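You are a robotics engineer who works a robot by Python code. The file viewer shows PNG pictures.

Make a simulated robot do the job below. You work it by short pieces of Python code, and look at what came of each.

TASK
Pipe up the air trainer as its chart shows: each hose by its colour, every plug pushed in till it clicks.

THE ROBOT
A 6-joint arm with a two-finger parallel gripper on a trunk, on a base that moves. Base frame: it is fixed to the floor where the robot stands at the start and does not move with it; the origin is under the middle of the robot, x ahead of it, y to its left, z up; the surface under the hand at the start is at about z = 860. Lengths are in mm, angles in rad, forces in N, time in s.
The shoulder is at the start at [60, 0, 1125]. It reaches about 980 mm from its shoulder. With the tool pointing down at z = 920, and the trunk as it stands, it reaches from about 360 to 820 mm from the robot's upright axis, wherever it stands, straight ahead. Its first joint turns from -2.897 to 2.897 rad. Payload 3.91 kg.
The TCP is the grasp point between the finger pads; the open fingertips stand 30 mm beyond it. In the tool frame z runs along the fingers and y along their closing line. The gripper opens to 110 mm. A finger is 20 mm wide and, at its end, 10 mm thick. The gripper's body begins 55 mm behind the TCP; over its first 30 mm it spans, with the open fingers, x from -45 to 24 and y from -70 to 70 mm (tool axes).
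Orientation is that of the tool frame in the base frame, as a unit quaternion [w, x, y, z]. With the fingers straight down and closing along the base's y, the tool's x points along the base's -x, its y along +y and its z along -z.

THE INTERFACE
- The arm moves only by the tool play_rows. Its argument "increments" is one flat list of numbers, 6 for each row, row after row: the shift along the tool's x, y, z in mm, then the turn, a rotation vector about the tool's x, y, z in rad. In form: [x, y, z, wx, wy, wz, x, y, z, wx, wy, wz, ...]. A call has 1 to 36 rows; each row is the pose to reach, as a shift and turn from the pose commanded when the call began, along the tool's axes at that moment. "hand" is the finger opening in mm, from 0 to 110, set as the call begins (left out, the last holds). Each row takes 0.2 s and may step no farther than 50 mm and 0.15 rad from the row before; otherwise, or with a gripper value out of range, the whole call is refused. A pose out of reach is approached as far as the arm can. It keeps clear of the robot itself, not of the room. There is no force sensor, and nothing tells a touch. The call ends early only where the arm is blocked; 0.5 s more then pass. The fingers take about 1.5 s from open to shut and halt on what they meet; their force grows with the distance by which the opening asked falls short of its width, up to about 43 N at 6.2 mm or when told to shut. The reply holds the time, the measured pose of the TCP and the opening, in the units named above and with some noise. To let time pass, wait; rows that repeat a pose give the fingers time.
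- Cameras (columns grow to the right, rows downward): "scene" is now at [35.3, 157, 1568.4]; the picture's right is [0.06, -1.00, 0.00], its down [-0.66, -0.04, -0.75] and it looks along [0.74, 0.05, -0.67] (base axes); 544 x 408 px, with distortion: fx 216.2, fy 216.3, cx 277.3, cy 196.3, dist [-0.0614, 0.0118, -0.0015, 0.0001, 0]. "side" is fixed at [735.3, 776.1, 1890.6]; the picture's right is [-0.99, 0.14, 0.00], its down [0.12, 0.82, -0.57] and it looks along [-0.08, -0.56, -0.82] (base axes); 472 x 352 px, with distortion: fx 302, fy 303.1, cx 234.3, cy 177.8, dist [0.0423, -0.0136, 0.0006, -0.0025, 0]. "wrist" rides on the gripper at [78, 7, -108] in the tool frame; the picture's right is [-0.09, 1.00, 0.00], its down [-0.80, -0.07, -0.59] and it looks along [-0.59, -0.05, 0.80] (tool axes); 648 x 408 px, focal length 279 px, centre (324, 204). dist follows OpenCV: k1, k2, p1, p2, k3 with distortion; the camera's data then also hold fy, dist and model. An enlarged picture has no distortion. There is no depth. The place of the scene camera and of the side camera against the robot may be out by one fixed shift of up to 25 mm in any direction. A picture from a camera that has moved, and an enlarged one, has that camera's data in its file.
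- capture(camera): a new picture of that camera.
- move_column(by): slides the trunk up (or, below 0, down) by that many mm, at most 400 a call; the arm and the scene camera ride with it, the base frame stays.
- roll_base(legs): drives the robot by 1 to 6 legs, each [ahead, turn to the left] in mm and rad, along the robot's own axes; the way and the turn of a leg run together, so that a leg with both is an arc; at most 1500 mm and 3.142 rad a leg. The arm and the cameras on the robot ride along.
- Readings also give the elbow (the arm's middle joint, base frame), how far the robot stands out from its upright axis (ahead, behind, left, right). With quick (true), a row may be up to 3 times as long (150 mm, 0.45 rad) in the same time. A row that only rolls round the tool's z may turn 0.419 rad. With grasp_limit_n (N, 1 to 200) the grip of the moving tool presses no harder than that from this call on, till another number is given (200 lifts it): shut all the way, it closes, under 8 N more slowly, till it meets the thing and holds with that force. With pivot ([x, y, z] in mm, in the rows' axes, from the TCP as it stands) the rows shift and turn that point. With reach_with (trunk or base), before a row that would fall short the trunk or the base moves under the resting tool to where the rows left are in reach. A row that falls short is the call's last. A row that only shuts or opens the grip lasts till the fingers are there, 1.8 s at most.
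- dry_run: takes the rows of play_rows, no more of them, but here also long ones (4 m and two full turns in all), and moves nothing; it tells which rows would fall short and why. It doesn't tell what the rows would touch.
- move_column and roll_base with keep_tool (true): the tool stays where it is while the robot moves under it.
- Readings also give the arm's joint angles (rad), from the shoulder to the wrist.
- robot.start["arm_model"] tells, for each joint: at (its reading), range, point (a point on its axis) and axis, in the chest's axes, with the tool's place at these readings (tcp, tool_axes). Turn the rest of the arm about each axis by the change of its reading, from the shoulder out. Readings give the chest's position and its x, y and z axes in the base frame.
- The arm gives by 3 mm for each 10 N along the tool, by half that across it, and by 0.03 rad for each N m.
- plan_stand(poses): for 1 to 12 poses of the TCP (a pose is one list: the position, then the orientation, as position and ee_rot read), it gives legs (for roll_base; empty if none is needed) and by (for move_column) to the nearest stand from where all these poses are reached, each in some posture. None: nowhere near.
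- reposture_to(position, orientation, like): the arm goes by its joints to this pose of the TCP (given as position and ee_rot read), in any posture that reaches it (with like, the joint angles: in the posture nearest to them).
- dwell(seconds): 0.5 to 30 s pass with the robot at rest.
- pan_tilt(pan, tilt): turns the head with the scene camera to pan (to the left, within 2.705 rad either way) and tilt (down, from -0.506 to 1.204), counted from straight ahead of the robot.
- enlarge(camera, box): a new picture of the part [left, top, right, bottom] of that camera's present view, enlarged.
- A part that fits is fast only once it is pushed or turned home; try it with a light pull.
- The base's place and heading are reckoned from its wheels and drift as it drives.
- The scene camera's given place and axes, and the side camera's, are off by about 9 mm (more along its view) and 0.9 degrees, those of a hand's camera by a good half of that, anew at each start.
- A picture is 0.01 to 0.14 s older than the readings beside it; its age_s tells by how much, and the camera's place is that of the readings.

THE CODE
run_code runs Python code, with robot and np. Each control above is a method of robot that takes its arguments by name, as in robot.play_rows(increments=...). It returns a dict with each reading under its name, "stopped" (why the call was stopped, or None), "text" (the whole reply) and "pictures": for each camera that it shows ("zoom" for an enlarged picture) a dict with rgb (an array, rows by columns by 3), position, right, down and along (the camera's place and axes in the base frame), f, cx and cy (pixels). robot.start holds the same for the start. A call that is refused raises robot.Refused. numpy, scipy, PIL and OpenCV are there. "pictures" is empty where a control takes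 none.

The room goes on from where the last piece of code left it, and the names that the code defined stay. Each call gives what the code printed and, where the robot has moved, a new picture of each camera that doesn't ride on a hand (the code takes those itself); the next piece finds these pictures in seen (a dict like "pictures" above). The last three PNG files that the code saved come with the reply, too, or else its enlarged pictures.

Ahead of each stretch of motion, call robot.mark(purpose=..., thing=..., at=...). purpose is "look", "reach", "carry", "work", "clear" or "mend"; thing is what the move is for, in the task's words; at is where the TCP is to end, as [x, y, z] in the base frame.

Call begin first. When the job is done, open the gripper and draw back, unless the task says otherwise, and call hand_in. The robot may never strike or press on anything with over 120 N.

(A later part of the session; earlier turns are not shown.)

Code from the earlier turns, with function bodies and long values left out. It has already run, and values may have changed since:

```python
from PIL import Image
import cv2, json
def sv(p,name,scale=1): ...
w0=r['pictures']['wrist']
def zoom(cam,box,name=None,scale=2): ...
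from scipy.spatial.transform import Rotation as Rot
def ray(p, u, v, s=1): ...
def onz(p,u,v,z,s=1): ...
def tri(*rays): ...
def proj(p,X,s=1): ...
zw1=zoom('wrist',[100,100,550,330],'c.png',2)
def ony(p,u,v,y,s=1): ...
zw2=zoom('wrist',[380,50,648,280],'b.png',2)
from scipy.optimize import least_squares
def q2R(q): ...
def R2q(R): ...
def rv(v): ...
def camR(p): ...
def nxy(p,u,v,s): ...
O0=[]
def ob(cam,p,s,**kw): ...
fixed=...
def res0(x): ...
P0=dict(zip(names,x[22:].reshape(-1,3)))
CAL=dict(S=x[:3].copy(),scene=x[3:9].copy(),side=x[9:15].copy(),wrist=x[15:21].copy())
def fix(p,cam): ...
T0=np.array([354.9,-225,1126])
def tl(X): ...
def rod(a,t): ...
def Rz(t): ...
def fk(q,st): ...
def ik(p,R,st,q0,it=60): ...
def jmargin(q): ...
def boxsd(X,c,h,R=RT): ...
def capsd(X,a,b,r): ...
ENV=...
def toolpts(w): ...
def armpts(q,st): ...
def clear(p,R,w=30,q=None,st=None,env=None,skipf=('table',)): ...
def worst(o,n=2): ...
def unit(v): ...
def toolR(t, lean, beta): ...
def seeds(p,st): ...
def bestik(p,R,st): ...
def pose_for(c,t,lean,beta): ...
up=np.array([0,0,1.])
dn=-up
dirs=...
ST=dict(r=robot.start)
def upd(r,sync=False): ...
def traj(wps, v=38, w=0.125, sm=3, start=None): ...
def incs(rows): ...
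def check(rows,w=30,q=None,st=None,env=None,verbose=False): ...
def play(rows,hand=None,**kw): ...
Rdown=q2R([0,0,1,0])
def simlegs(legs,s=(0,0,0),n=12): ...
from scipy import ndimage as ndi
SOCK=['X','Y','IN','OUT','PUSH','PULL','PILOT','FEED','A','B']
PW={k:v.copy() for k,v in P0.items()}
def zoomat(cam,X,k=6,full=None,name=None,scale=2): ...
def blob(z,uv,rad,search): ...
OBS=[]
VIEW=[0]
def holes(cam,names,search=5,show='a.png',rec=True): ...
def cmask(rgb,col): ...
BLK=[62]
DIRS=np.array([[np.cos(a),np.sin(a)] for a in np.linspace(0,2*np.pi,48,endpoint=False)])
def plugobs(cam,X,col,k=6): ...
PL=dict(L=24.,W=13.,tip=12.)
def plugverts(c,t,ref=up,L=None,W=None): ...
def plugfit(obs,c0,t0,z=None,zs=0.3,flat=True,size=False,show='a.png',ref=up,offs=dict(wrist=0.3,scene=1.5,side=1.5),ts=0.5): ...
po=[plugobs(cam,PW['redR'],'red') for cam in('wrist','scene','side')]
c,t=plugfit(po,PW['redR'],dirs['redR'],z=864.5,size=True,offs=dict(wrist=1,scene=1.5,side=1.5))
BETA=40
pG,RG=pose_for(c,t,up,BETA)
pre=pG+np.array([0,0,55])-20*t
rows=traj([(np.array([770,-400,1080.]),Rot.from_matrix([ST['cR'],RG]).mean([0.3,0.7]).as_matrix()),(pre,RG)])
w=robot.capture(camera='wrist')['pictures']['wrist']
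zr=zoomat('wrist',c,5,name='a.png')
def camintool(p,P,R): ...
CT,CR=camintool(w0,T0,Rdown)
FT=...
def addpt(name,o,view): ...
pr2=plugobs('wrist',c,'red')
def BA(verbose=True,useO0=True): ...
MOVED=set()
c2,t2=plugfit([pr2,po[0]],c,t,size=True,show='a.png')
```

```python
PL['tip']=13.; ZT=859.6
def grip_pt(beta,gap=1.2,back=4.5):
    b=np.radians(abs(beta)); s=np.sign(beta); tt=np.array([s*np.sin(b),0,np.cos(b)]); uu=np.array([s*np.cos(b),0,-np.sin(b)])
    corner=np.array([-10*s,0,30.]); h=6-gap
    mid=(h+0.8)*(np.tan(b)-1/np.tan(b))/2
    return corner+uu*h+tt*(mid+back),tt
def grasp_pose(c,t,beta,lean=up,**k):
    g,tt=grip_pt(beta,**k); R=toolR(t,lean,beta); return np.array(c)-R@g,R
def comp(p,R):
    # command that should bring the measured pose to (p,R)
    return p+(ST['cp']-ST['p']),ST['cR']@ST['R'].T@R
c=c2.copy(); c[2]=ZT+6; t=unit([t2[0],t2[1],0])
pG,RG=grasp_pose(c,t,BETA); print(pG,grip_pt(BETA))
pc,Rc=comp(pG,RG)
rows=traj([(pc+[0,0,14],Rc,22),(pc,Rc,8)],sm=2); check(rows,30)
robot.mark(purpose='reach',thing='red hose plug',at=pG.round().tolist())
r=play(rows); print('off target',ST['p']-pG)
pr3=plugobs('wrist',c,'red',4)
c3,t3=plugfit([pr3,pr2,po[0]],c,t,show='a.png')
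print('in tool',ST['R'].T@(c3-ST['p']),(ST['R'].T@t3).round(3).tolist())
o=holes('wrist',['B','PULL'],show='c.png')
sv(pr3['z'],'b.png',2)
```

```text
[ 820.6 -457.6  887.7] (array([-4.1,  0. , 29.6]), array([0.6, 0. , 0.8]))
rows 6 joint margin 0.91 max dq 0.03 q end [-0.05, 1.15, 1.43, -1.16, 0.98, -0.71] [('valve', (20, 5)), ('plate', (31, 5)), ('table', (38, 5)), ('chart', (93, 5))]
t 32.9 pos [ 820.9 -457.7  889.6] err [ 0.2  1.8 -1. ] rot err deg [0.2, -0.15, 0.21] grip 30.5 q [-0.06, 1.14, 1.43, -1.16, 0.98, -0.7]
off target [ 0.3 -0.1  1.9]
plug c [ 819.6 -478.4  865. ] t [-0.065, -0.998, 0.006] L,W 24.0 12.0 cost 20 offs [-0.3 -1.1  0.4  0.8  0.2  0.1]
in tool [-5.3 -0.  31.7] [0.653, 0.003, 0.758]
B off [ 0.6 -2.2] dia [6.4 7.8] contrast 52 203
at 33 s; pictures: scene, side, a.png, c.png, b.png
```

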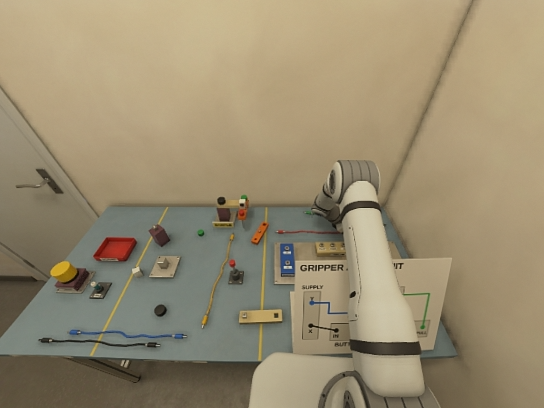

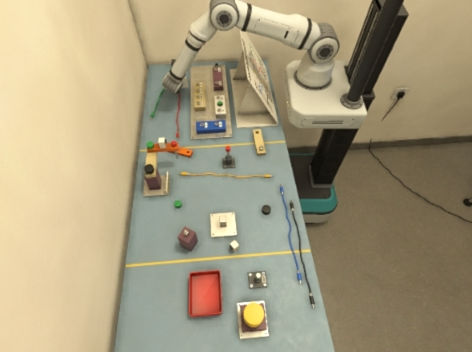

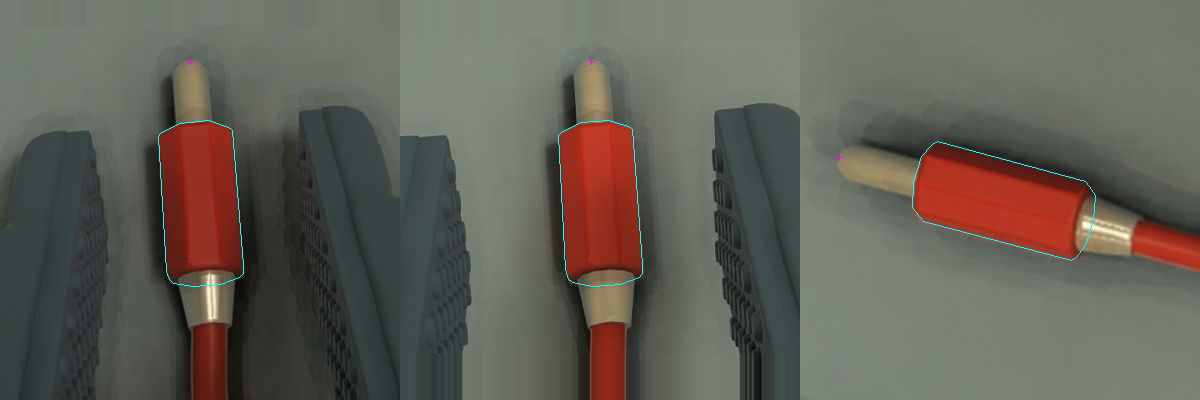

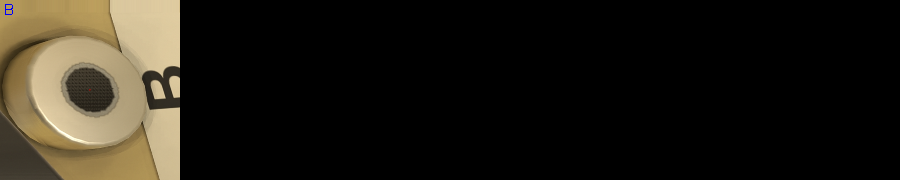

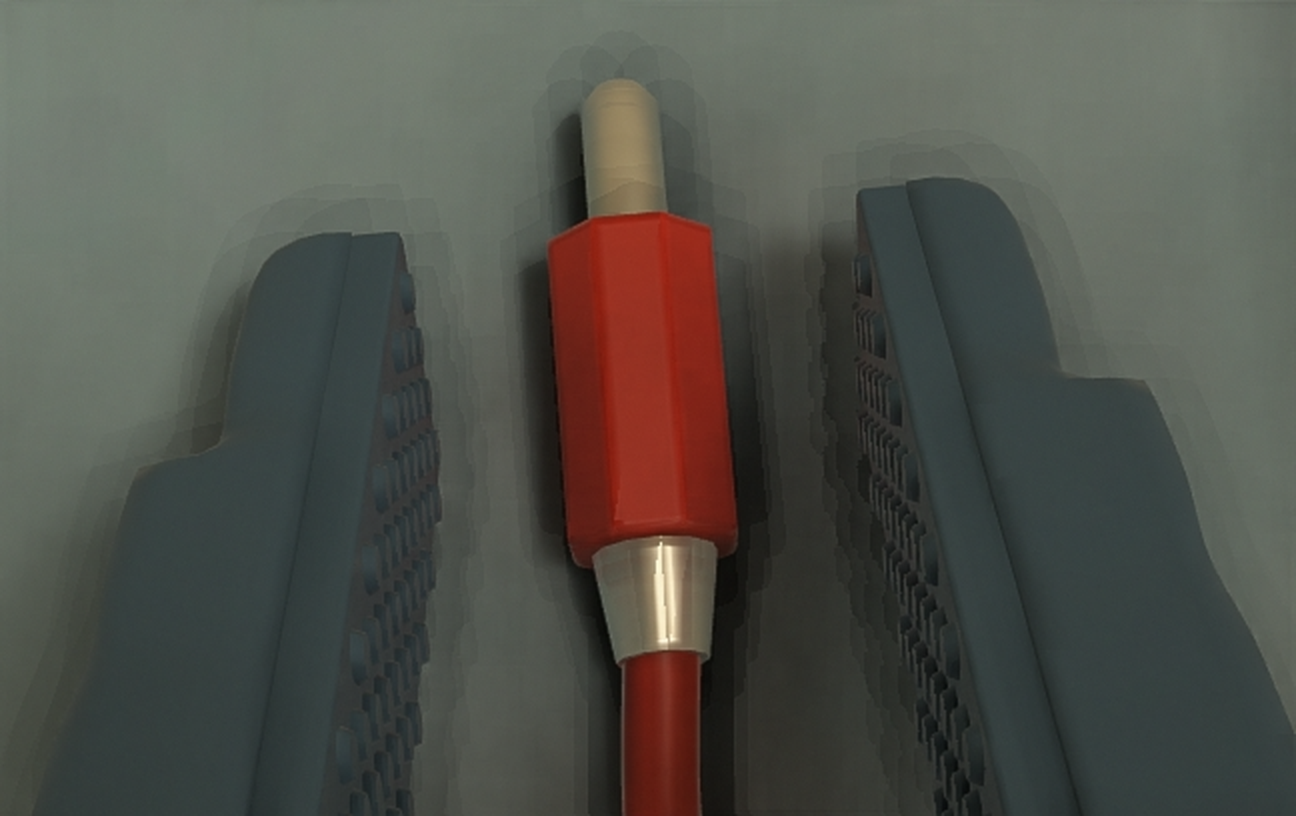

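```python
print('cam in tool',camintool(pr3['z'],ST['p'],ST['R'])[0], Rot.from_matrix(CR.T@camintool(pr3['z'],ST['p'],ST['R'])[1]).as_rotvec()*1000)
CT=np.array([78.,7,-108.3])
BA()
def toolfromcam(z):
    R=camR(z)@CR.T; return np.array(z['position'])-R@CT,R
Pt,Rt=toolfromcam(pr3['z']); print('tool from cam',Pt,'read',ST['p'],'fk',fk(ST['q'],ST['st'])[0])
c4,t4=plugfit([pr3],c,t,show=None,offs=dict(wrist=0.01))
g=Rt.T@(c4-Pt); print('in tool',g,'want',grip_pt(BETA)[0],'world diff',Rt@(g-grip_pt(BETA)[0]))
c3,t3=plugfit([pr3,pr2,po[0]],c,t,show=None); g=Rt.T@(c3-Pt); print('in tool',g,'world diff',Rt@(g-grip_pt(BETA)[0]))
```

```text
cam in tool [  79.4    6.8 -107. ] [ 0.9 -1.3 -2.5]
cost 37 292 163 zt 858.8 +- 1.4 g [-3.6 -1.4] 0.17 dl [ 0.7 -0.2  0.1]
wrist [-3.3  2.8 -2.9] [0.5, 0.18, 0.61] sd [0.3 0.4 0.8] [0.13, 0.1, 0.09]
{'X': [661.4, -154.5, 902.2], 'Y': [725.3, -158.3, 902.2], 'IN': [640.3, -238.4, 902.2], 'OUT': [635.3, -322.3, 902.2], 'PUSH': [629.0, -428.3, 902.2], 'PULL': [622.8, -532.8, 902.2], 'PILOT': [733.1, -298.0, 902.2], 'FEED': [730.5, -342.0, 902.2], 'A': [727.9, -386.0, 902.2], 'B': [725.3, -430.1, 902.2]} sd [0.5 0.5 1. ]
view noise [([0.1, 0.2, -0.1], [0.06, -0.01, -0.01]), ([0.1, -0.7, 0.1], [-0.08, -0.0, 0.04]), ([-0.1, 0.7, 0.0], [0.06, 0.01, -0.05])]
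tool from cam [ 821.2 -459.8  889.8] read [ 820.9 -457.7  889.6] fk [ 820.8 -458.3  890.8]
plug c [ 820.1 -480.   865.6] t [-0.066, -0.998, 0.001] L,W 24.0 12.0 cost 2 offs [ 0. -0.]
in tool [-5.3 -0.3 31.2] want [-4.1  0.  29.6] world diff [ 0.3 -0.4 -2. ]
plug c [ 819.7 -479.7  864.4] t [-0.065, -0.998, 0.008] L,W 24.0 12.0 cost 24 offs [-0.5 -0.6  0.1  1.2 -0.5 -0.4]
in tool [-6.4  0.2 31.7] world diff [-0.2 -0.1 -3.2]
at 33 s; pictures: none, as the robot has not moved
```

```python
robot.mark(purpose='reach',thing='red hose plug',at=pG.round().tolist())
p_=ST['cp']+[0,0,-2.2]
r=play([(p_,ST['cR'])]*4,hand=0)
def inhand(col,beta=None,show='a.png',guess=None):
    full=robot.capture(camera='wrist')['pictures']['wrist']; Pt,Rt=toolfromcam(full)
    g,tt=guess or grip_pt(beta or BETA)
    o=plugobs('wrist',Pt+Rt@g,col,4); uu=np.cross(tt,[0,1,0])
    c,t=plugfit([o],Pt+Rt@g,Rt@tt,flat=False,ref=Rt@uu,offs=dict(wrist=0.01),show=show,ts=0.05)
    g=Rt.T@(c-Pt); tt=Rt.T@t; print('in hand: centre',g,'beta %.1f side %.1f'%(np.degrees(np.arctan2(tt[0],tt[2])),np.degrees(np.arcsin(tt[1]))),'tip',g+tt*25)
    return g,tt,o
g,tt,o=inhand('red'); sv(o['z'],'b.png',2)
```

```text
t 33.8 pos [ 821.1 -459.   888.3] err [ 0.4  0.5 -0.1] rot err deg [0.19, -0.23, 0.42] grip 11.2 q [-0.06, 1.15, 1.43, -1.16, 0.98, -0.7]
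plug c [ 819.5 -478.7  864.6] t [-0.076, -0.997, 0.006] L,W 24.0 12.0 cost 2 offs [-0.  0.]
in hand: centre [-4.  -0.1 30.8] beta 40.7 side 0.9 tip [12.3  0.3 49.7]
at 34 s; pictures: scene, side, a.png, b.png
```

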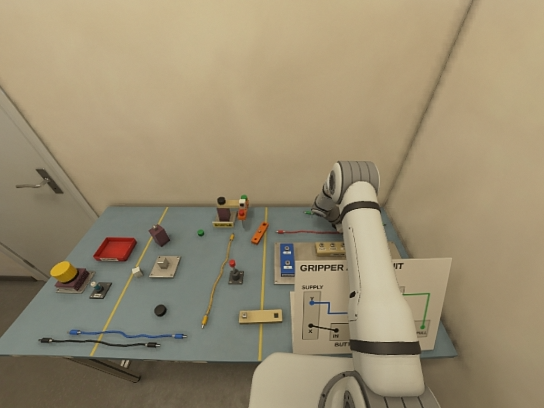

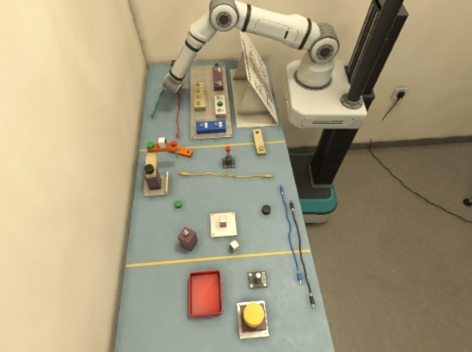

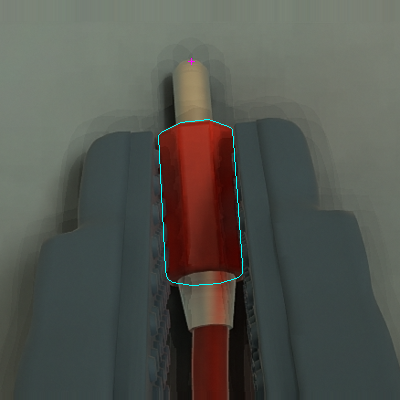

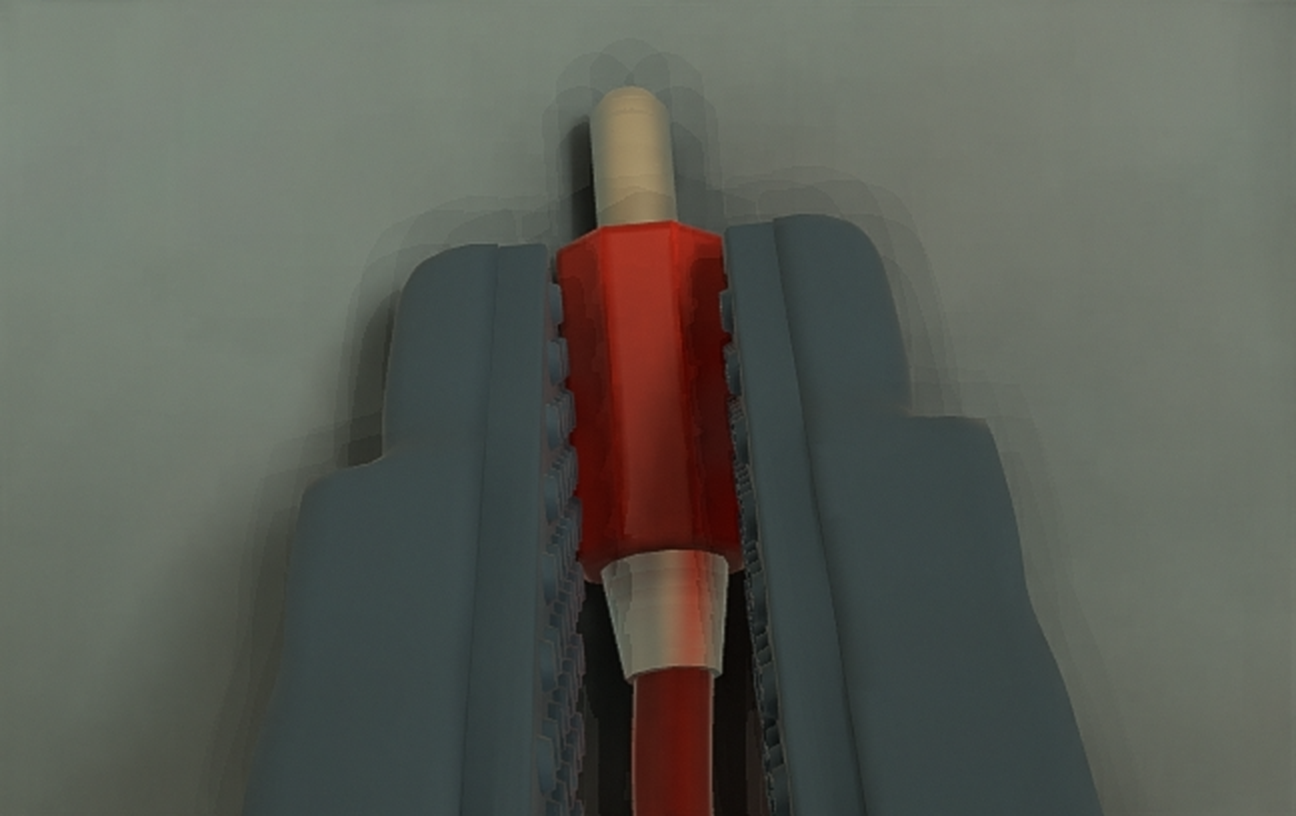

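```python
def azv(a): return np.array([np.cos(np.radians(a)),np.sin(np.radians(a)),0])
def over(S,g,tt,az,h):
    # tool pose with the plug upright and its tip h above the socket top
    b=np.degrees(np.arctan2(tt[0],tt[2])); R=toolR(dn,azv(az),b)
    return S+[0,0,h]-R@(g+tt*25),R
def mixR(Ra,Rb,f): return Ra@rv(Rot.from_matrix(Ra.T@Rb).as_rotvec()*f)
def tipclear(rows,g,tt):
    X=np.array([p+R@(g+tt*s) for p,R in rows for s in(22,0)]); return {k:round(float((f(X)-4).min())) for k,f in ENV.items() if (f(X)-4).min()<25}
HELD=(g,unit([tt[0],0,tt[2]])); AZ=-75
pH,RH=over(PW['A'],*HELD,AZ,14)
p0=ST['cp'];R0=ST['cR']
rows=traj([(p0+[-3,3,38],mixR(R0,RH,0.1),22),(np.array([770,-425,985.]),mixR(R0,RH,0.65)),(pH+[0,0,8],mixR(R0,RH,0.97)),(pH,RH,10)])
q=check(rows,12); print(tipclear(rows[3:],*HELD),pH)
MOVED|={'redR','redL'}
robot.mark(purpose='carry',thing='red hose plug to valve A',at=pH.round().tolist())
r=play(rows)
w=robot.capture(camera='wrist')['pictures']['wrist']; sv(w,'b.png',2)
zs=zoom('side',[150,55,260,150],'c.png')
g,tt,o=inhand('red')
```

```text
rows 17 joint margin 0.37 max dq 0.20 q end [0.34, 0.97, 1.48, 0.52, 1.26, -2.63] [('valve', (21, 0)), ('plate', (39, 0)), ('table', (41, 0)), ('cyl', (72, 16))]
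{'valve': 13} [ 733.7 -408.3  962. ]
t 37.6 pos [ 732.6 -407.   961.1] err [-1.1  1.3 -0.9] rot err deg [0.05, -0.0, -0.02] grip 11.2 q [0.34, 0.97, 1.48, 0.52, 1.26, -2.63]
plug c [ 726.3 -383.   938.6] t [-0.019, -0.013, -1.0] L,W 24.0 12.0 cost 4 offs [-0. -0.]
in hand: centre [-5.  -0.2 32.4] beta 41.0 side 1.4 tip [11.4  0.4 51.3]
at 39 s; pictures: scene, side, b.png, c.png, a.png
```

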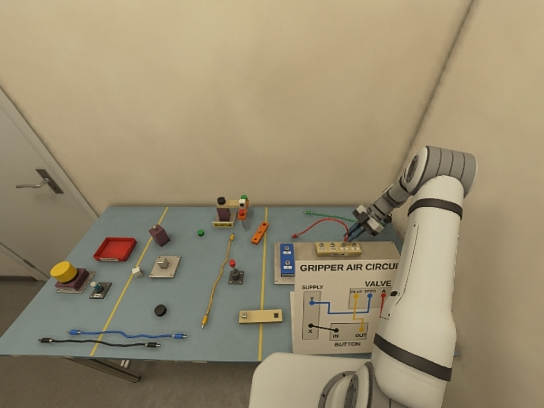

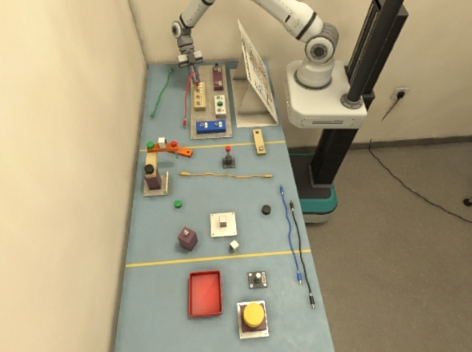

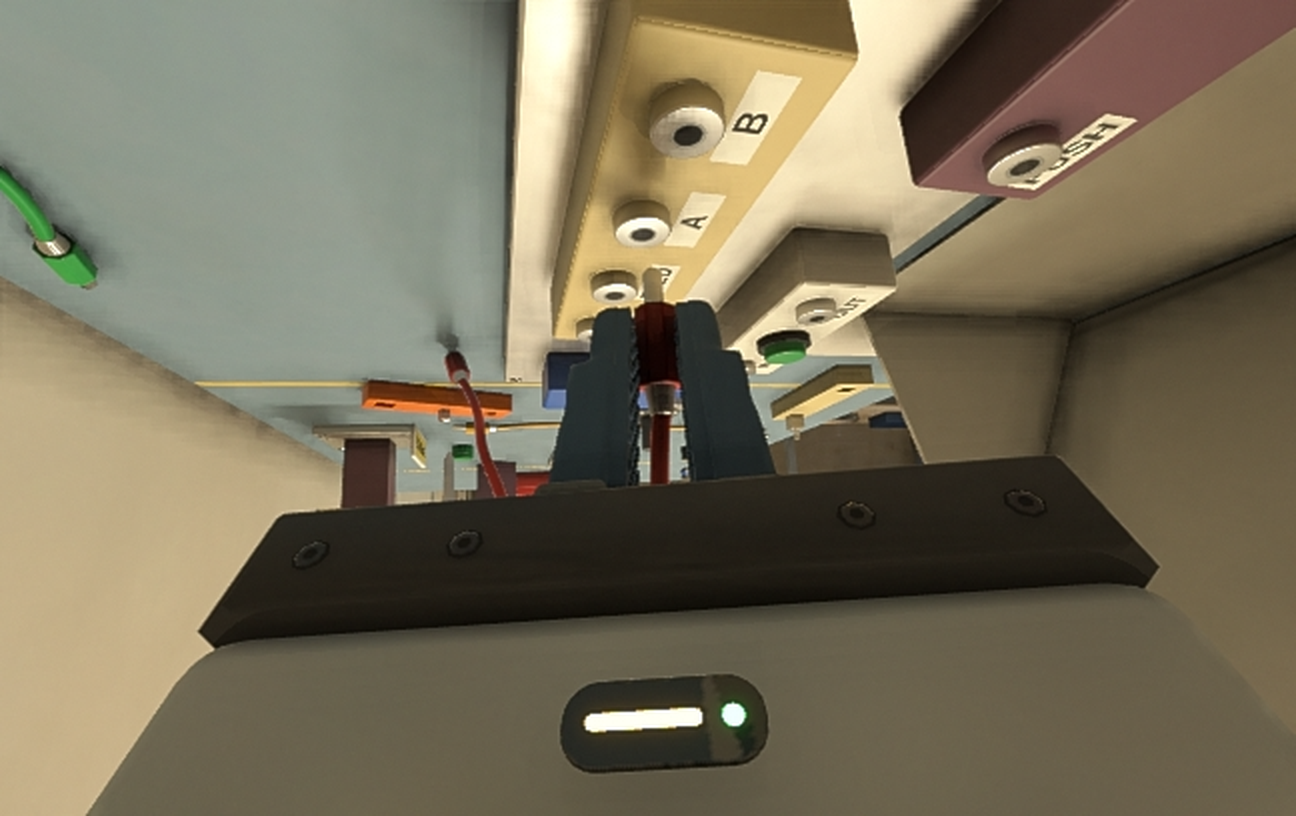

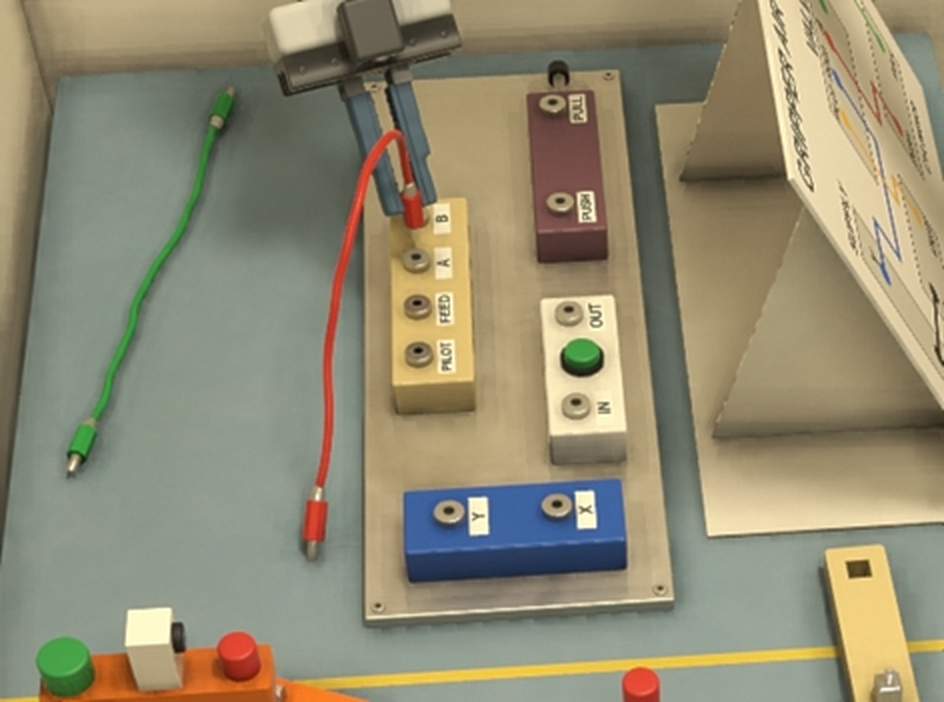

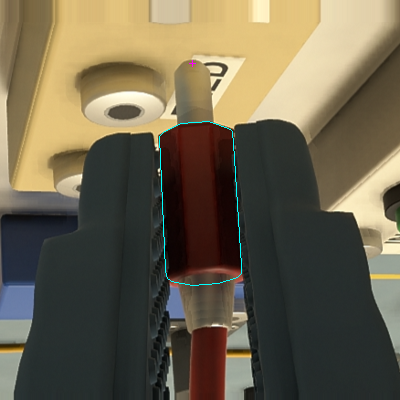

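```python
import re,inspect
o=holes('wrist',['A','B','FEED','PUSH','OUT'],search=5,show='a.png')
zs=zoomat('side',PW['A']+[0,0,15],6,name='b.png')
zc=zoomat('scene',PW['A']+[0,0,15],6,name='c.png')
```

```text
A off [0.2 1.9] dia [3.7 6.9] contrast 72 224
B off [-0.  2.] dia [4.8 6.9] contrast 44 226
FEED off [0.3 1.7] dia [3.  6.9] contrast 90 230
PUSH off [0.4 2. ] dia [3.2 8.7] contrast 75 214
OUT off [1.  1.3] dia [2.4 7.2] contrast 69 221
at 41 s; pictures: a.png, b.png, c.png
```

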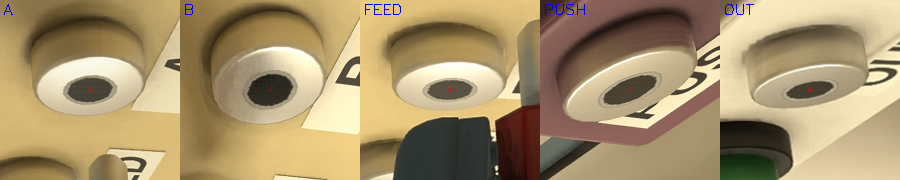

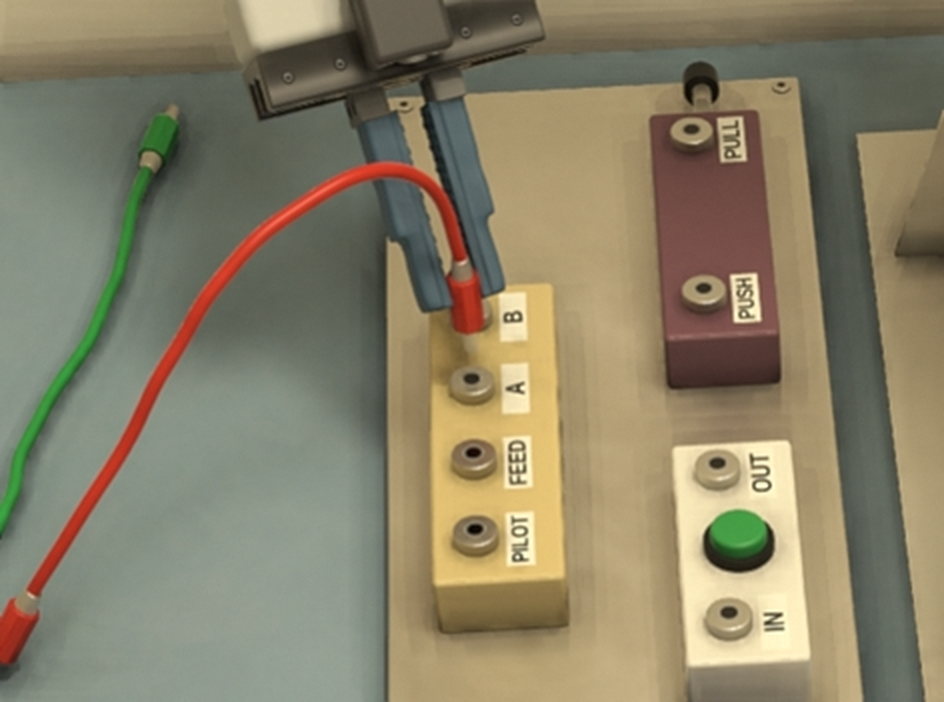

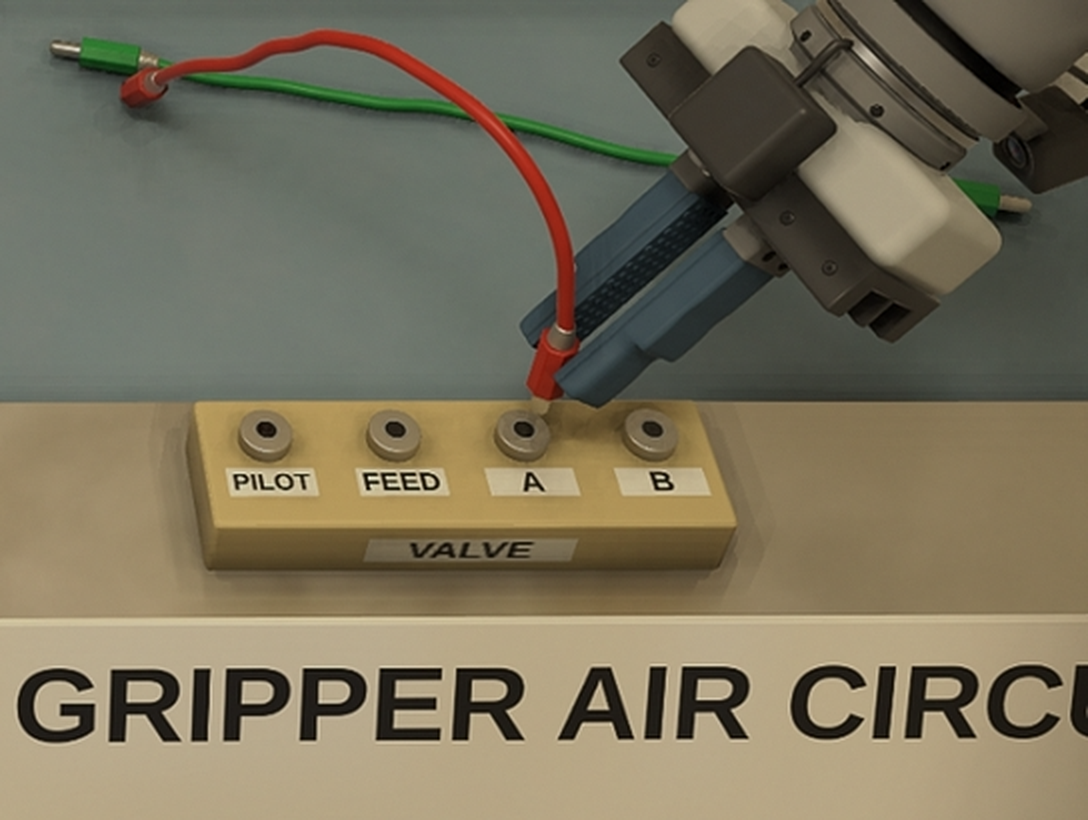

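```python
def BA(verbose=True):
    views=sorted({o['view'] for o in OBS if o['cam']=='wrist'}); vi={v:i for i,v in enumerate(views)}
    O0u=[o for o in O0 if o[2] not in('redR','greenR','greenL') and o[2] not in fixed and (o[2] not in SOCK or o[0]!='side')]
    nm=sorted({o[2] for o in O0u}|{o['name'] for o in OBS}); ni={n:i for i,n in enumerate(nm)}
    A=[(o[0],o[1],o[2],o[3],o[4]*1.3,0,len(views) if o[0]=='wrist' else -1) for o in O0u]+[(o['cam'],o['pic'],o['name'],o['xy'],(1.0 if o['cam']=='wrist' else 0.6)/o['pic']['f'],o['stand'],vi[o['view']] if o['cam']=='wrist' else -1) for o in OBS]
    ci=np.array([['scene','side','wrist'].index(a[0]) for a in A]); Rp=np.array([camR(a[1]) for a in A]); tp=np.array([a[1]['position'] for a in A],float)
    pi_=np.array([ni[a[2]] for a in A]); xy=np.array([a[3] for a in A]); sg=np.array([a[4] for a in A]); s0=np.array([a[5]==0 and a[0]!='side' for a in A]); vv=np.array([a[6] for a in A])
    nP=len(nm)*3
    def res(x):
        S=x[:3]; D=x[3:21].reshape(3,6); zt=x[21]; g=x[22:25]; dl=x[25:28]; P=x[28:28+nP].reshape(-1,3); V=np.vstack([x[28+nP:].reshape(-1,6),np.zeros(6)])
        t=tp+np.einsum('nij,nj->ni',Rp,D[ci,:3])+(ci<2)[:,None]*S+V[vv,:3]; R=Rot.from_rotvec(V[vv,3:]).as_matrix()@Rp@Rot.from_rotvec(D[ci,3:]).as_matrix()
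        Rg=Rz(g[2]); t[s0]=t[s0]@Rg.T+[g[0],g[1],0]; R[s0]=Rg@R[s0]
        q=np.einsum('nji,nj->ni',R,P[pi_]-t); e=((q[:,:2]/q[:,2:]-xy)/sg[:,None]).ravel()
        r=[np.sign(e)*np.sqrt(8*(np.sqrt(1+e*e/4)-1)),S/14,[(zt-860)/5],(D[:2,:3]/5).ravel(),(D[:2,3:]/.009).ravel(),D[2,:3]/3,D[2,3:]/.0055,g/[6,6,.01],(V[:-1,:3]/0.7).ravel(),(V[:-1,3:]/0.0018).ravel(),(dl-[0.6,0,0])/[0.4,0.4,0.4]]
        Rc=CR@rv(D[2,3:]); tc=CT+CR@D[2,:3]
        for xy_,(fx,sy,wd),s_ in FT:
            q=Rc.T@(np.array([fx+np.sign(fx)*dl[1],sy*(wd/2+dl[0]),30+dl[2]])-tc); r.append((q[:2]/q[2]-xy_)/s_)
        r.append([(P[ni[n],2]-zt-6)/0.7 for n in ['redL','yelF','yelN','blueR','blueL','blackR','blackL']]+[(P[ni[n],2]-zt)/0.5 for n in['line1','line2']]+[(P[ni[n],2]-P[ni['Y'],2])/0.15 for n in SOCK]+[(P[ni[n],2]-P[ni['sFL'],2])/0.5 for n in['sBL','sBR','sFR']])
        return np.concatenate(r)
    x0=np.r_[CAL['S'],CAL['scene'],CAL['side'],CAL['wrist'],858,0,0,0,0.6,0,0,np.concatenate([P0[n] if n not in SOCK else PW[n] for n in nm]),np.zeros(6*len(views)+6)]
    s=least_squares(res,x0,x_scale='jac'); x=s.x; sd=np.sqrt(np.diag(np.linalg.inv(s.jac.T@s.jac)))
    CAL.update(S=x[:3].copy(),scene=x[3:9].copy(),side=x[9:15].copy(),wrist=x[15:21].copy(),zt=x[21])
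    P=x[28:28+nP].reshape(-1,3)
    for n in nm:
        if n in SOCK or n not in MOVED: PW[n]=P[ni[n]].copy()
    if verbose:
        print('cost %.0f'%s.cost,len(s.fun),len(x),'zt %.1f +- %.1f'%(x[21],sd[21]),'g',x[22:24],round(np.degrees(x[24]),2),'dl',x[25:28])
        print('wrist',x[15:18],np.degrees(x[18:21]).round(2).tolist(),'sd',sd[15:18],np.degrees(sd[18:21]).round(2).tolist())
        print({n:PW[n].round(1).tolist() for n in SOCK},'sd',sd[28+3*ni['A']:31+3*ni['A']])
        print('view noise',[(x[28+nP+6*i:31+nP+6*i].round(1).tolist(),np.degrees(x[31+nP+6*i:34+nP+6*i]).round(2).tolist()) for i in range(len(views))][-5:])
oA=o
BA()
def register(obs):
    # true tool pose from socket observations of one wrist view
    Z=fix(obs[0]['pic'],'wrist'); R0=camR(Z); t0=Z['position']
    def res(x):
        R=rv(x[3:])@R0; r=[x[:3]/0.8,x[3:]/0.002]
        for o in obs: q=R.T@(PW[o['name']]-t0-x[:3]); r.append((q[:2]/q[2]-o['xy'])/(np.hypot(1/o['pic']['f'],0.1/q[2])))
        return np.concatenate(r)
    s=least_squares(res,np.zeros(6),x_scale=[1,1,1,.002,.002,.002]); x=s.x
    Rt=rv(x[3:])@R0@rv(CAL['wrist'][3:]).T@CR.T; Pt=t0+x[:3]-Rt@(CT+CR@CAL['wrist'][:3])
    print('registered tool',Pt,'cmd',ST['cp'],'read',ST['p'],'cost %.1f'%s.cost); return Pt,Rt
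def refit(o,guess=None):
    Pt,Rt=toolfromcam(o['z']); g,tt=guess or grip_pt(BETA); uu=np.cross(tt,[0,1,0])
    c,t=plugfit([o],Pt+Rt@g,Rt@tt,flat=False,ref=Rt@uu,offs=dict(wrist=0.01),show=None,ts=0.03)
    return Rt.T@(c-Pt),Rt.T@t
Pt,Rt=register(oA)
g,tt=HELD; print('tip - A (in-hand model)',Pt+Rt@(g+25*tt)-PW['A'], (Rt@tt).round(3).tolist())
def relpix(z,cam,uvS,uvT,S):
    Z=fix(z,cam); d=proj(Z,S,2)-uvS; return ray(Z,*(np.array(uvT)+d),2)
ra=relpix(zs,'side',(472,379),(470,351),PW['A']); rb=relpix(zc,'scene',(523,429),(538,414),PW['A'])
X,e=tri(ra,rb); print('fixed cams tip - A',X-PW['A'],e)
ps=[plugobs(cam,Pt+Rt@g,'red') for cam in('side','scene')]
c,t=plugfit(ps,Pt+Rt@g,Rt@tt,flat=False,ref=azv(AZ),offs=dict(side=0.01,scene=0.01),ts=0.02,show='a.png'); print(c+25*t-PW['A'])
o_=holes('side',['A','FEED','PILOT'],show=None,rec=False); o_=holes('scene',['A','FEED','PILOT','B'],show=None,rec=False)
```

```text
cost 28 314 175 zt 859.7 +- 1.2 g [-2.6 -0.1] 0.13 dl [ 0.7 -0.2 -0.1]
wrist [-3.5  2.7 -3.7] [0.39, 0.25, 0.69] sd [0.3 0.4 0.6] [0.1, 0.11, 0.1]
{'X': [662.1, -153.6, 903.1], 'Y': [726.0, -157.5, 903.1], 'IN': [640.9, -237.5, 903.1], 'OUT': [635.7, -321.4, 903.1], 'PUSH': [629.2, -427.2, 903.1], 'PULL': [622.8, -531.7, 903.1], 'PILOT': [733.5, -297.3, 903.1], 'FEED': [730.8, -341.3, 903.1], 'A': [728.0, -385.2, 903.1], 'B': [725.4, -429.2, 903.1]} sd [0.5 0.5 0.7]
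view noise [([-0.3, -0.4, -0.1], [-0.04, 0.06, -0.01]), ([0.4, 0.5, -0.4], [0.09, -0.03, -0.06]), ([0.2, -0.6, 0.2], [-0.05, 0.01, 0.01]), ([-0.2, 1.2, 0.1], [0.05, 0.01, -0.04]), ([-0.0, -0.4, 0.4], [0.01, 0.02, 0.02])]
registered tool [ 732.3 -407.5  960.4] cmd [ 733.7 -408.3  962. ] read [ 732.6 -407.   961.1] cost 0.3
tip - A (in-hand model) [-1.5  0.  11.5] [0.002, -0.002, -1.0]
fixed cams tip - A [-1.  -3.  10.7] [0.8, 0.8]
plug c [ 726.4 -385.9  938.6] t [0.045, -0.074, -0.996] L,W 24.0 12.0 cost 73 offs [-0. -0. -0.  0.]
[-0.5 -2.6 10.6]
A off [0.1 0.2] dia [4.2 5.8] contrast 45 155
FEED off [-0.  0.] dia [3.4 6. ] contrast 29 170
PILOT off [-0.1  0. ] dia [3.8 5.6] contrast 16 172
A off [-0.1  0. ] dia [5.1 7.3] contrast 36 120
FEED off [ 0.2 -0. ] dia [5.2 7.2] contrast 40 139
PILOT off [0.  0.1] dia [5.  6.8] contrast 37 138
B off [-0.2  0.1] dia [5.  7.4] contrast 39 122
at 41 s; pictures: a.png
```

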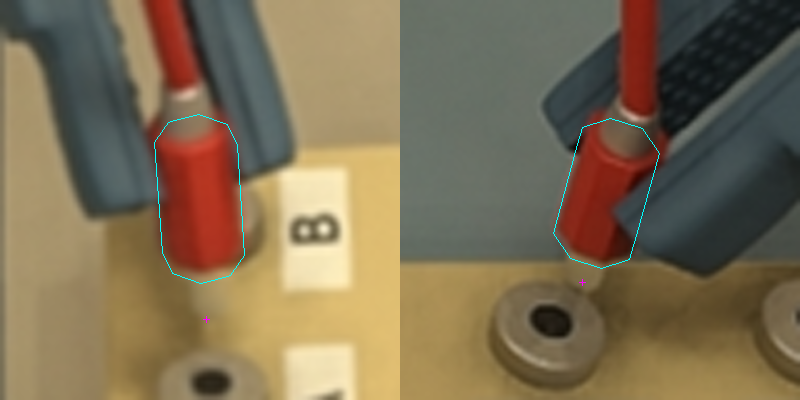

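```python
def crop(cam,X,half=30,n=3,size=520,Zover=None):
    full=robot.capture(camera=cam)['pictures'][cam]
    k=6 if cam!='wrist' else 3.5
    zs_=[zoomat(cam,X,k,full=full) for i in range(n if cam!='wrist' else 1)]; z=zs_[0]; im=np.mean([a['rgb'] for a in zs_],0).astype(np.float32)
    Z=fix(z,cam)
    if Zover is not None:
        Pt,Rt=Zover; R=Rt@CR@rv(CAL['wrist'][3:]); Z.update(position=Pt+Rt@(CT+CR@CAL['wrist'][:3]),right=R[:,0],down=R[:,1],along=R[:,2])
    uv=proj(Z,X); kk=z['f']/((X-Z['position'])@Z['along']); sc=size/(2*half*kk)
    M=np.array([[sc,0,size/2-sc*uv[0]],[0,sc,size/2-sc*uv[1]]]); im=cv2.warpAffine(im,M,(size,size),flags=cv2.INTER_CUBIC)
    Z.update(f=Z['f']*sc,cx=Z['cx']*sc+M[0,2],cy=Z['cy']*sc+M[1,2],rgb=np.clip((im/255).clip(0)**0.8*255,0,255).astype(np.uint8)); return Z
def draw(Z,c,t,ref,S=None):
    im=Z['rgb'].copy(); a=unit(np.cross(t,ref)); b=np.cross(t,a); an=np.linspace(0,2*np.pi,25)[:,None]; circ=np.cos(an)*a+np.sin(an)*b
    def hull(P,col):
        h=cv2.convexHull(proj(Z,P).astype(np.float32))[:,0]; h=np.vstack([h,h[:1]]); s=np.r_[0,np.cumsum(np.linalg.norm(np.diff(h,axis=0),axis=1))]
        for u in np.arange(0,s[-1],7): cv2.circle(im,(int(round(np.interp(u,s,h[:,0]))),int(round(np.interp(u,s,h[:,1])))),1,col,-1)
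    hull(plugverts(c,t,ref),(0,255,255))
    hull(np.vstack([c+t*12+3*circ,c+t*22+3*circ,c+t*23.5+2.6*circ,c+t*24.6+1.5*circ,[c+t*25]]),(255,0,255))
    hull(np.vstack([c-t*12+4.7*circ,c-t*20+3.3*circ]),(255,255,0))
    if S is not None: hull(S+3.5*(np.cos(an)*[1,0,0]+np.sin(an)*[0,1,0]),(0,255,0))
    return im
Xc=PW['A']+[0,0,26]
CS=[crop('side',Xc,32),crop('scene',Xc,32),crop('wrist',Xc,32,Zover=(Pt,Rt))]
Image.fromarray(np.hstack([draw(Z,Pt+Rt@g,Rt@tt,azv(AZ),PW['A']) for Z in CS])).save('a.png')
Image.fromarray(np.hstack([Z['rgb'] for Z in CS])).save('b.png')
```

```text
at 41 s; pictures: a.png, b.png
```

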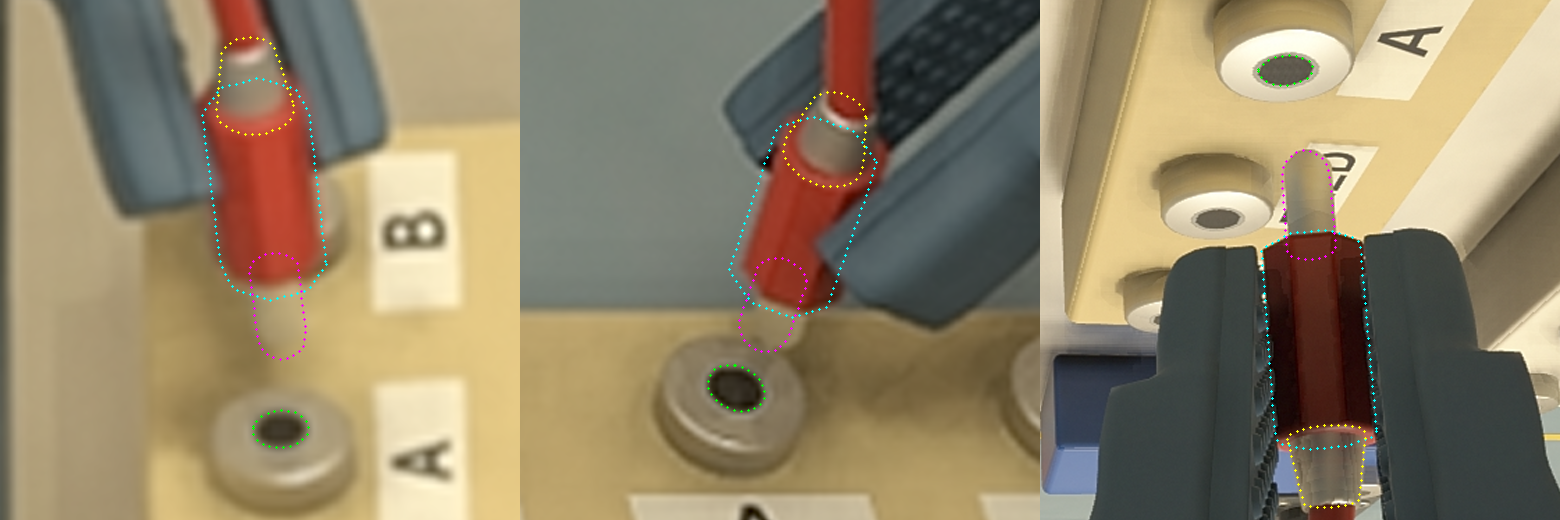

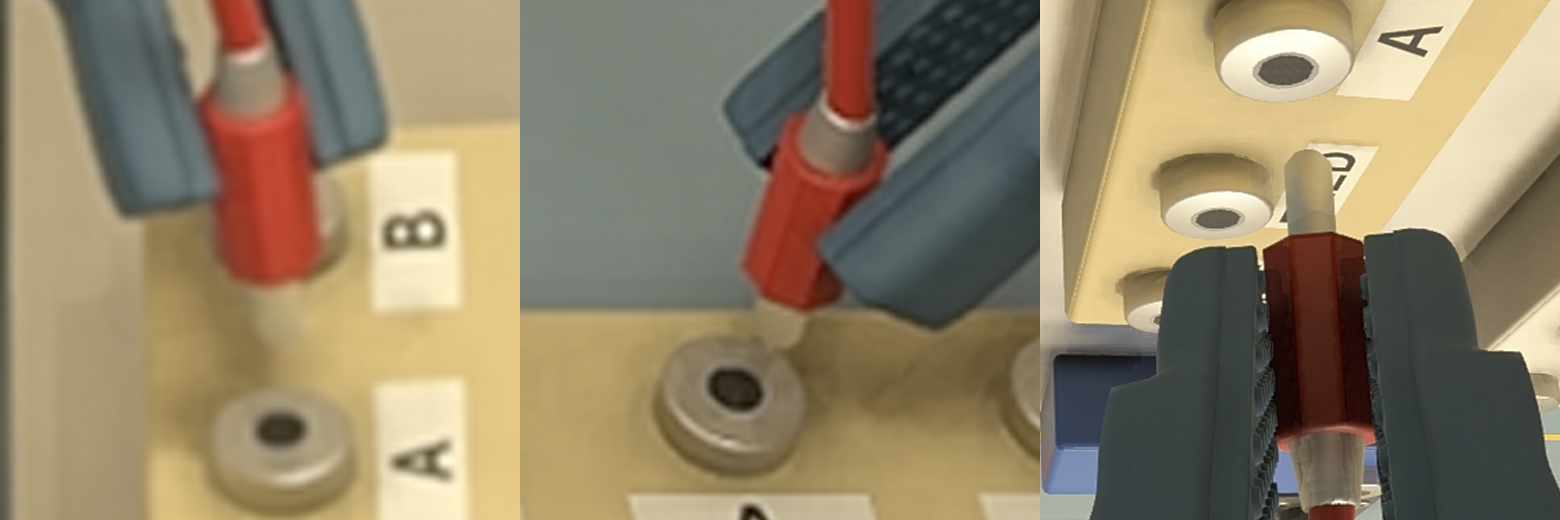

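```python
def camtool(): return CT+CR@CAL['wrist'][:3]
def adjust(g,tt,depth=0,tilt=0):
    g2=g+unit(camtool()-g)*depth; return g2,rod([0,1,0],np.radians(tilt))@tt
oh=plugobs('wrist',Pt+Rt@g,'red',4)
g1,t1=refit(oh); print(g1,t1.round(3).tolist(),g)
g1,t1=adjust(np.array([-3.9,-0.1,30.5]),unit([tt[0],0.01,tt[2]]),1.5,1.5); print(g1)
Image.fromarray(np.hstack([draw(Z,Pt+Rt@g1,Rt@t1,azv(AZ),PW['A']) for Z in CS])).save('a.png')
print('tip - A',Pt+Rt@(g1+25*t1)-PW['A'],(Rt@t1).round(3).tolist())
```

```text
plug c [ 725.9 -382.   938. ] t [-0.018, -0.009, -1.0] L,W 24.0 12.0 cost 2 offs [-0. -0.]
[-5.4 -0.1 33.4] [0.653, 0.021, 0.757] [-4.  -0.1 30.8]
[-3.2 -0.1 29.2]
tip - A [-1.2 -2.3 12.2] [-0.001, -0.03, -1.0]
at 41 s; pictures: a.png
```

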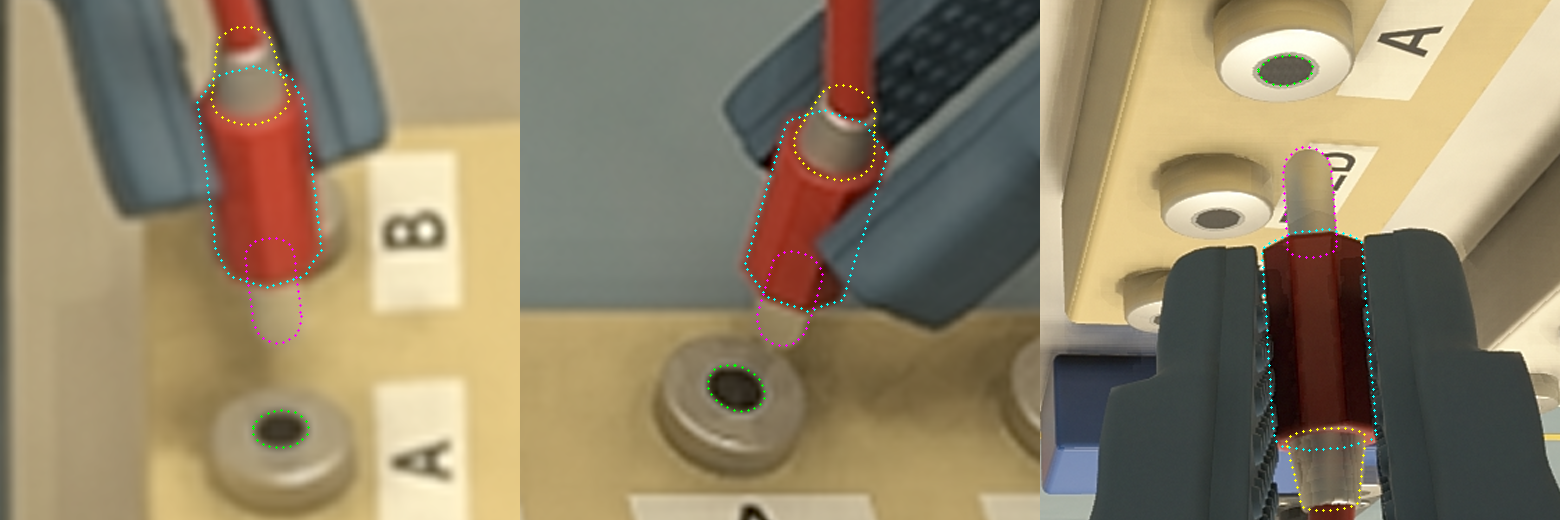

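```python
HELD=adjust(np.array([-3.9,-0.1,30.5]),unit([tt[0],0.005,tt[2]]),1.4,1.3)
def align(Pt,Rt,S,h,held=None):
    # command pose that puts the tip h over S, plug upright, given the true tool pose now
    g,tt=held or HELD; t=Rt@tt; ax=np.cross(t,dn); dR=rv(ax); R=dR@Rt; p=S+[0,0,h]-R@(g+25*tt)
    return ST['cp']+(p-Pt),dR@ST['cR']
def look(S,names,half=32,az=None,held=None,name='a.png',search=4):
    g,tt=held or HELD
    o=holes('wrist',names,search=search,show='c.png',rec=False); Pt,Rt=register(o)
    Xc=(Pt+Rt@g+S)/2+[0,0,6]; CS=[crop('side',Xc,half),crop('scene',Xc,half),crop('wrist',Xc,half,Zover=(Pt,Rt))]
    ref=Rt[:,0]
    Image.fromarray(np.vstack([np.hstack([draw(Z,Pt+Rt@g,Rt@tt,ref,S) for Z in CS]),np.hstack([Z['rgb'] for Z in CS])])).save(name)
    print('tip - socket',Pt+Rt@(g+25*tt)-S,'axis',(Rt@tt).round(3).tolist()); return Pt,Rt,CS,o
p1,R1=align(Pt,Rt,PW['A'],1.0)
rows=traj([(p1+[0,0,5],R1,6),(p1,R1,5)],sm=1.5)
robot.mark(purpose='work',thing='red hose plug into valve A',at=(p1-[0,0,14]).round().tolist())
r=play(rows)
Pt,Rt,CS,o=look(PW['A'],['B','FEED','PUSH'])
```

```text
t 41.8 pos [ 735.7 -404.8  948.5] err [ 0.7  2.6 -1.8] rot err deg [0.04, -0.14, 0.01] grip 11.2 q [0.34, 1.0, 1.46, 0.54, 1.27, -2.65]
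B off [-0.8  2. ] dia [4.2 7. ] contrast 41 199
FEED off [2.1 7.9] dia [11.1 15.3] contrast 50 134
PUSH off [-3.   2.2] dia [2.8 8.9] contrast 81 183
registered tool [ 732.5 -403.1  946.6] cmd [ 735.  -407.4  950.3] read [ 735.7 -404.8  948.5] cost 84.8
tip - socket [-1.5  3.2 -1.2] axis [-0.003, -0.003, -1.0]
at 44 s; pictures: scene, side, c.png, a.png
```

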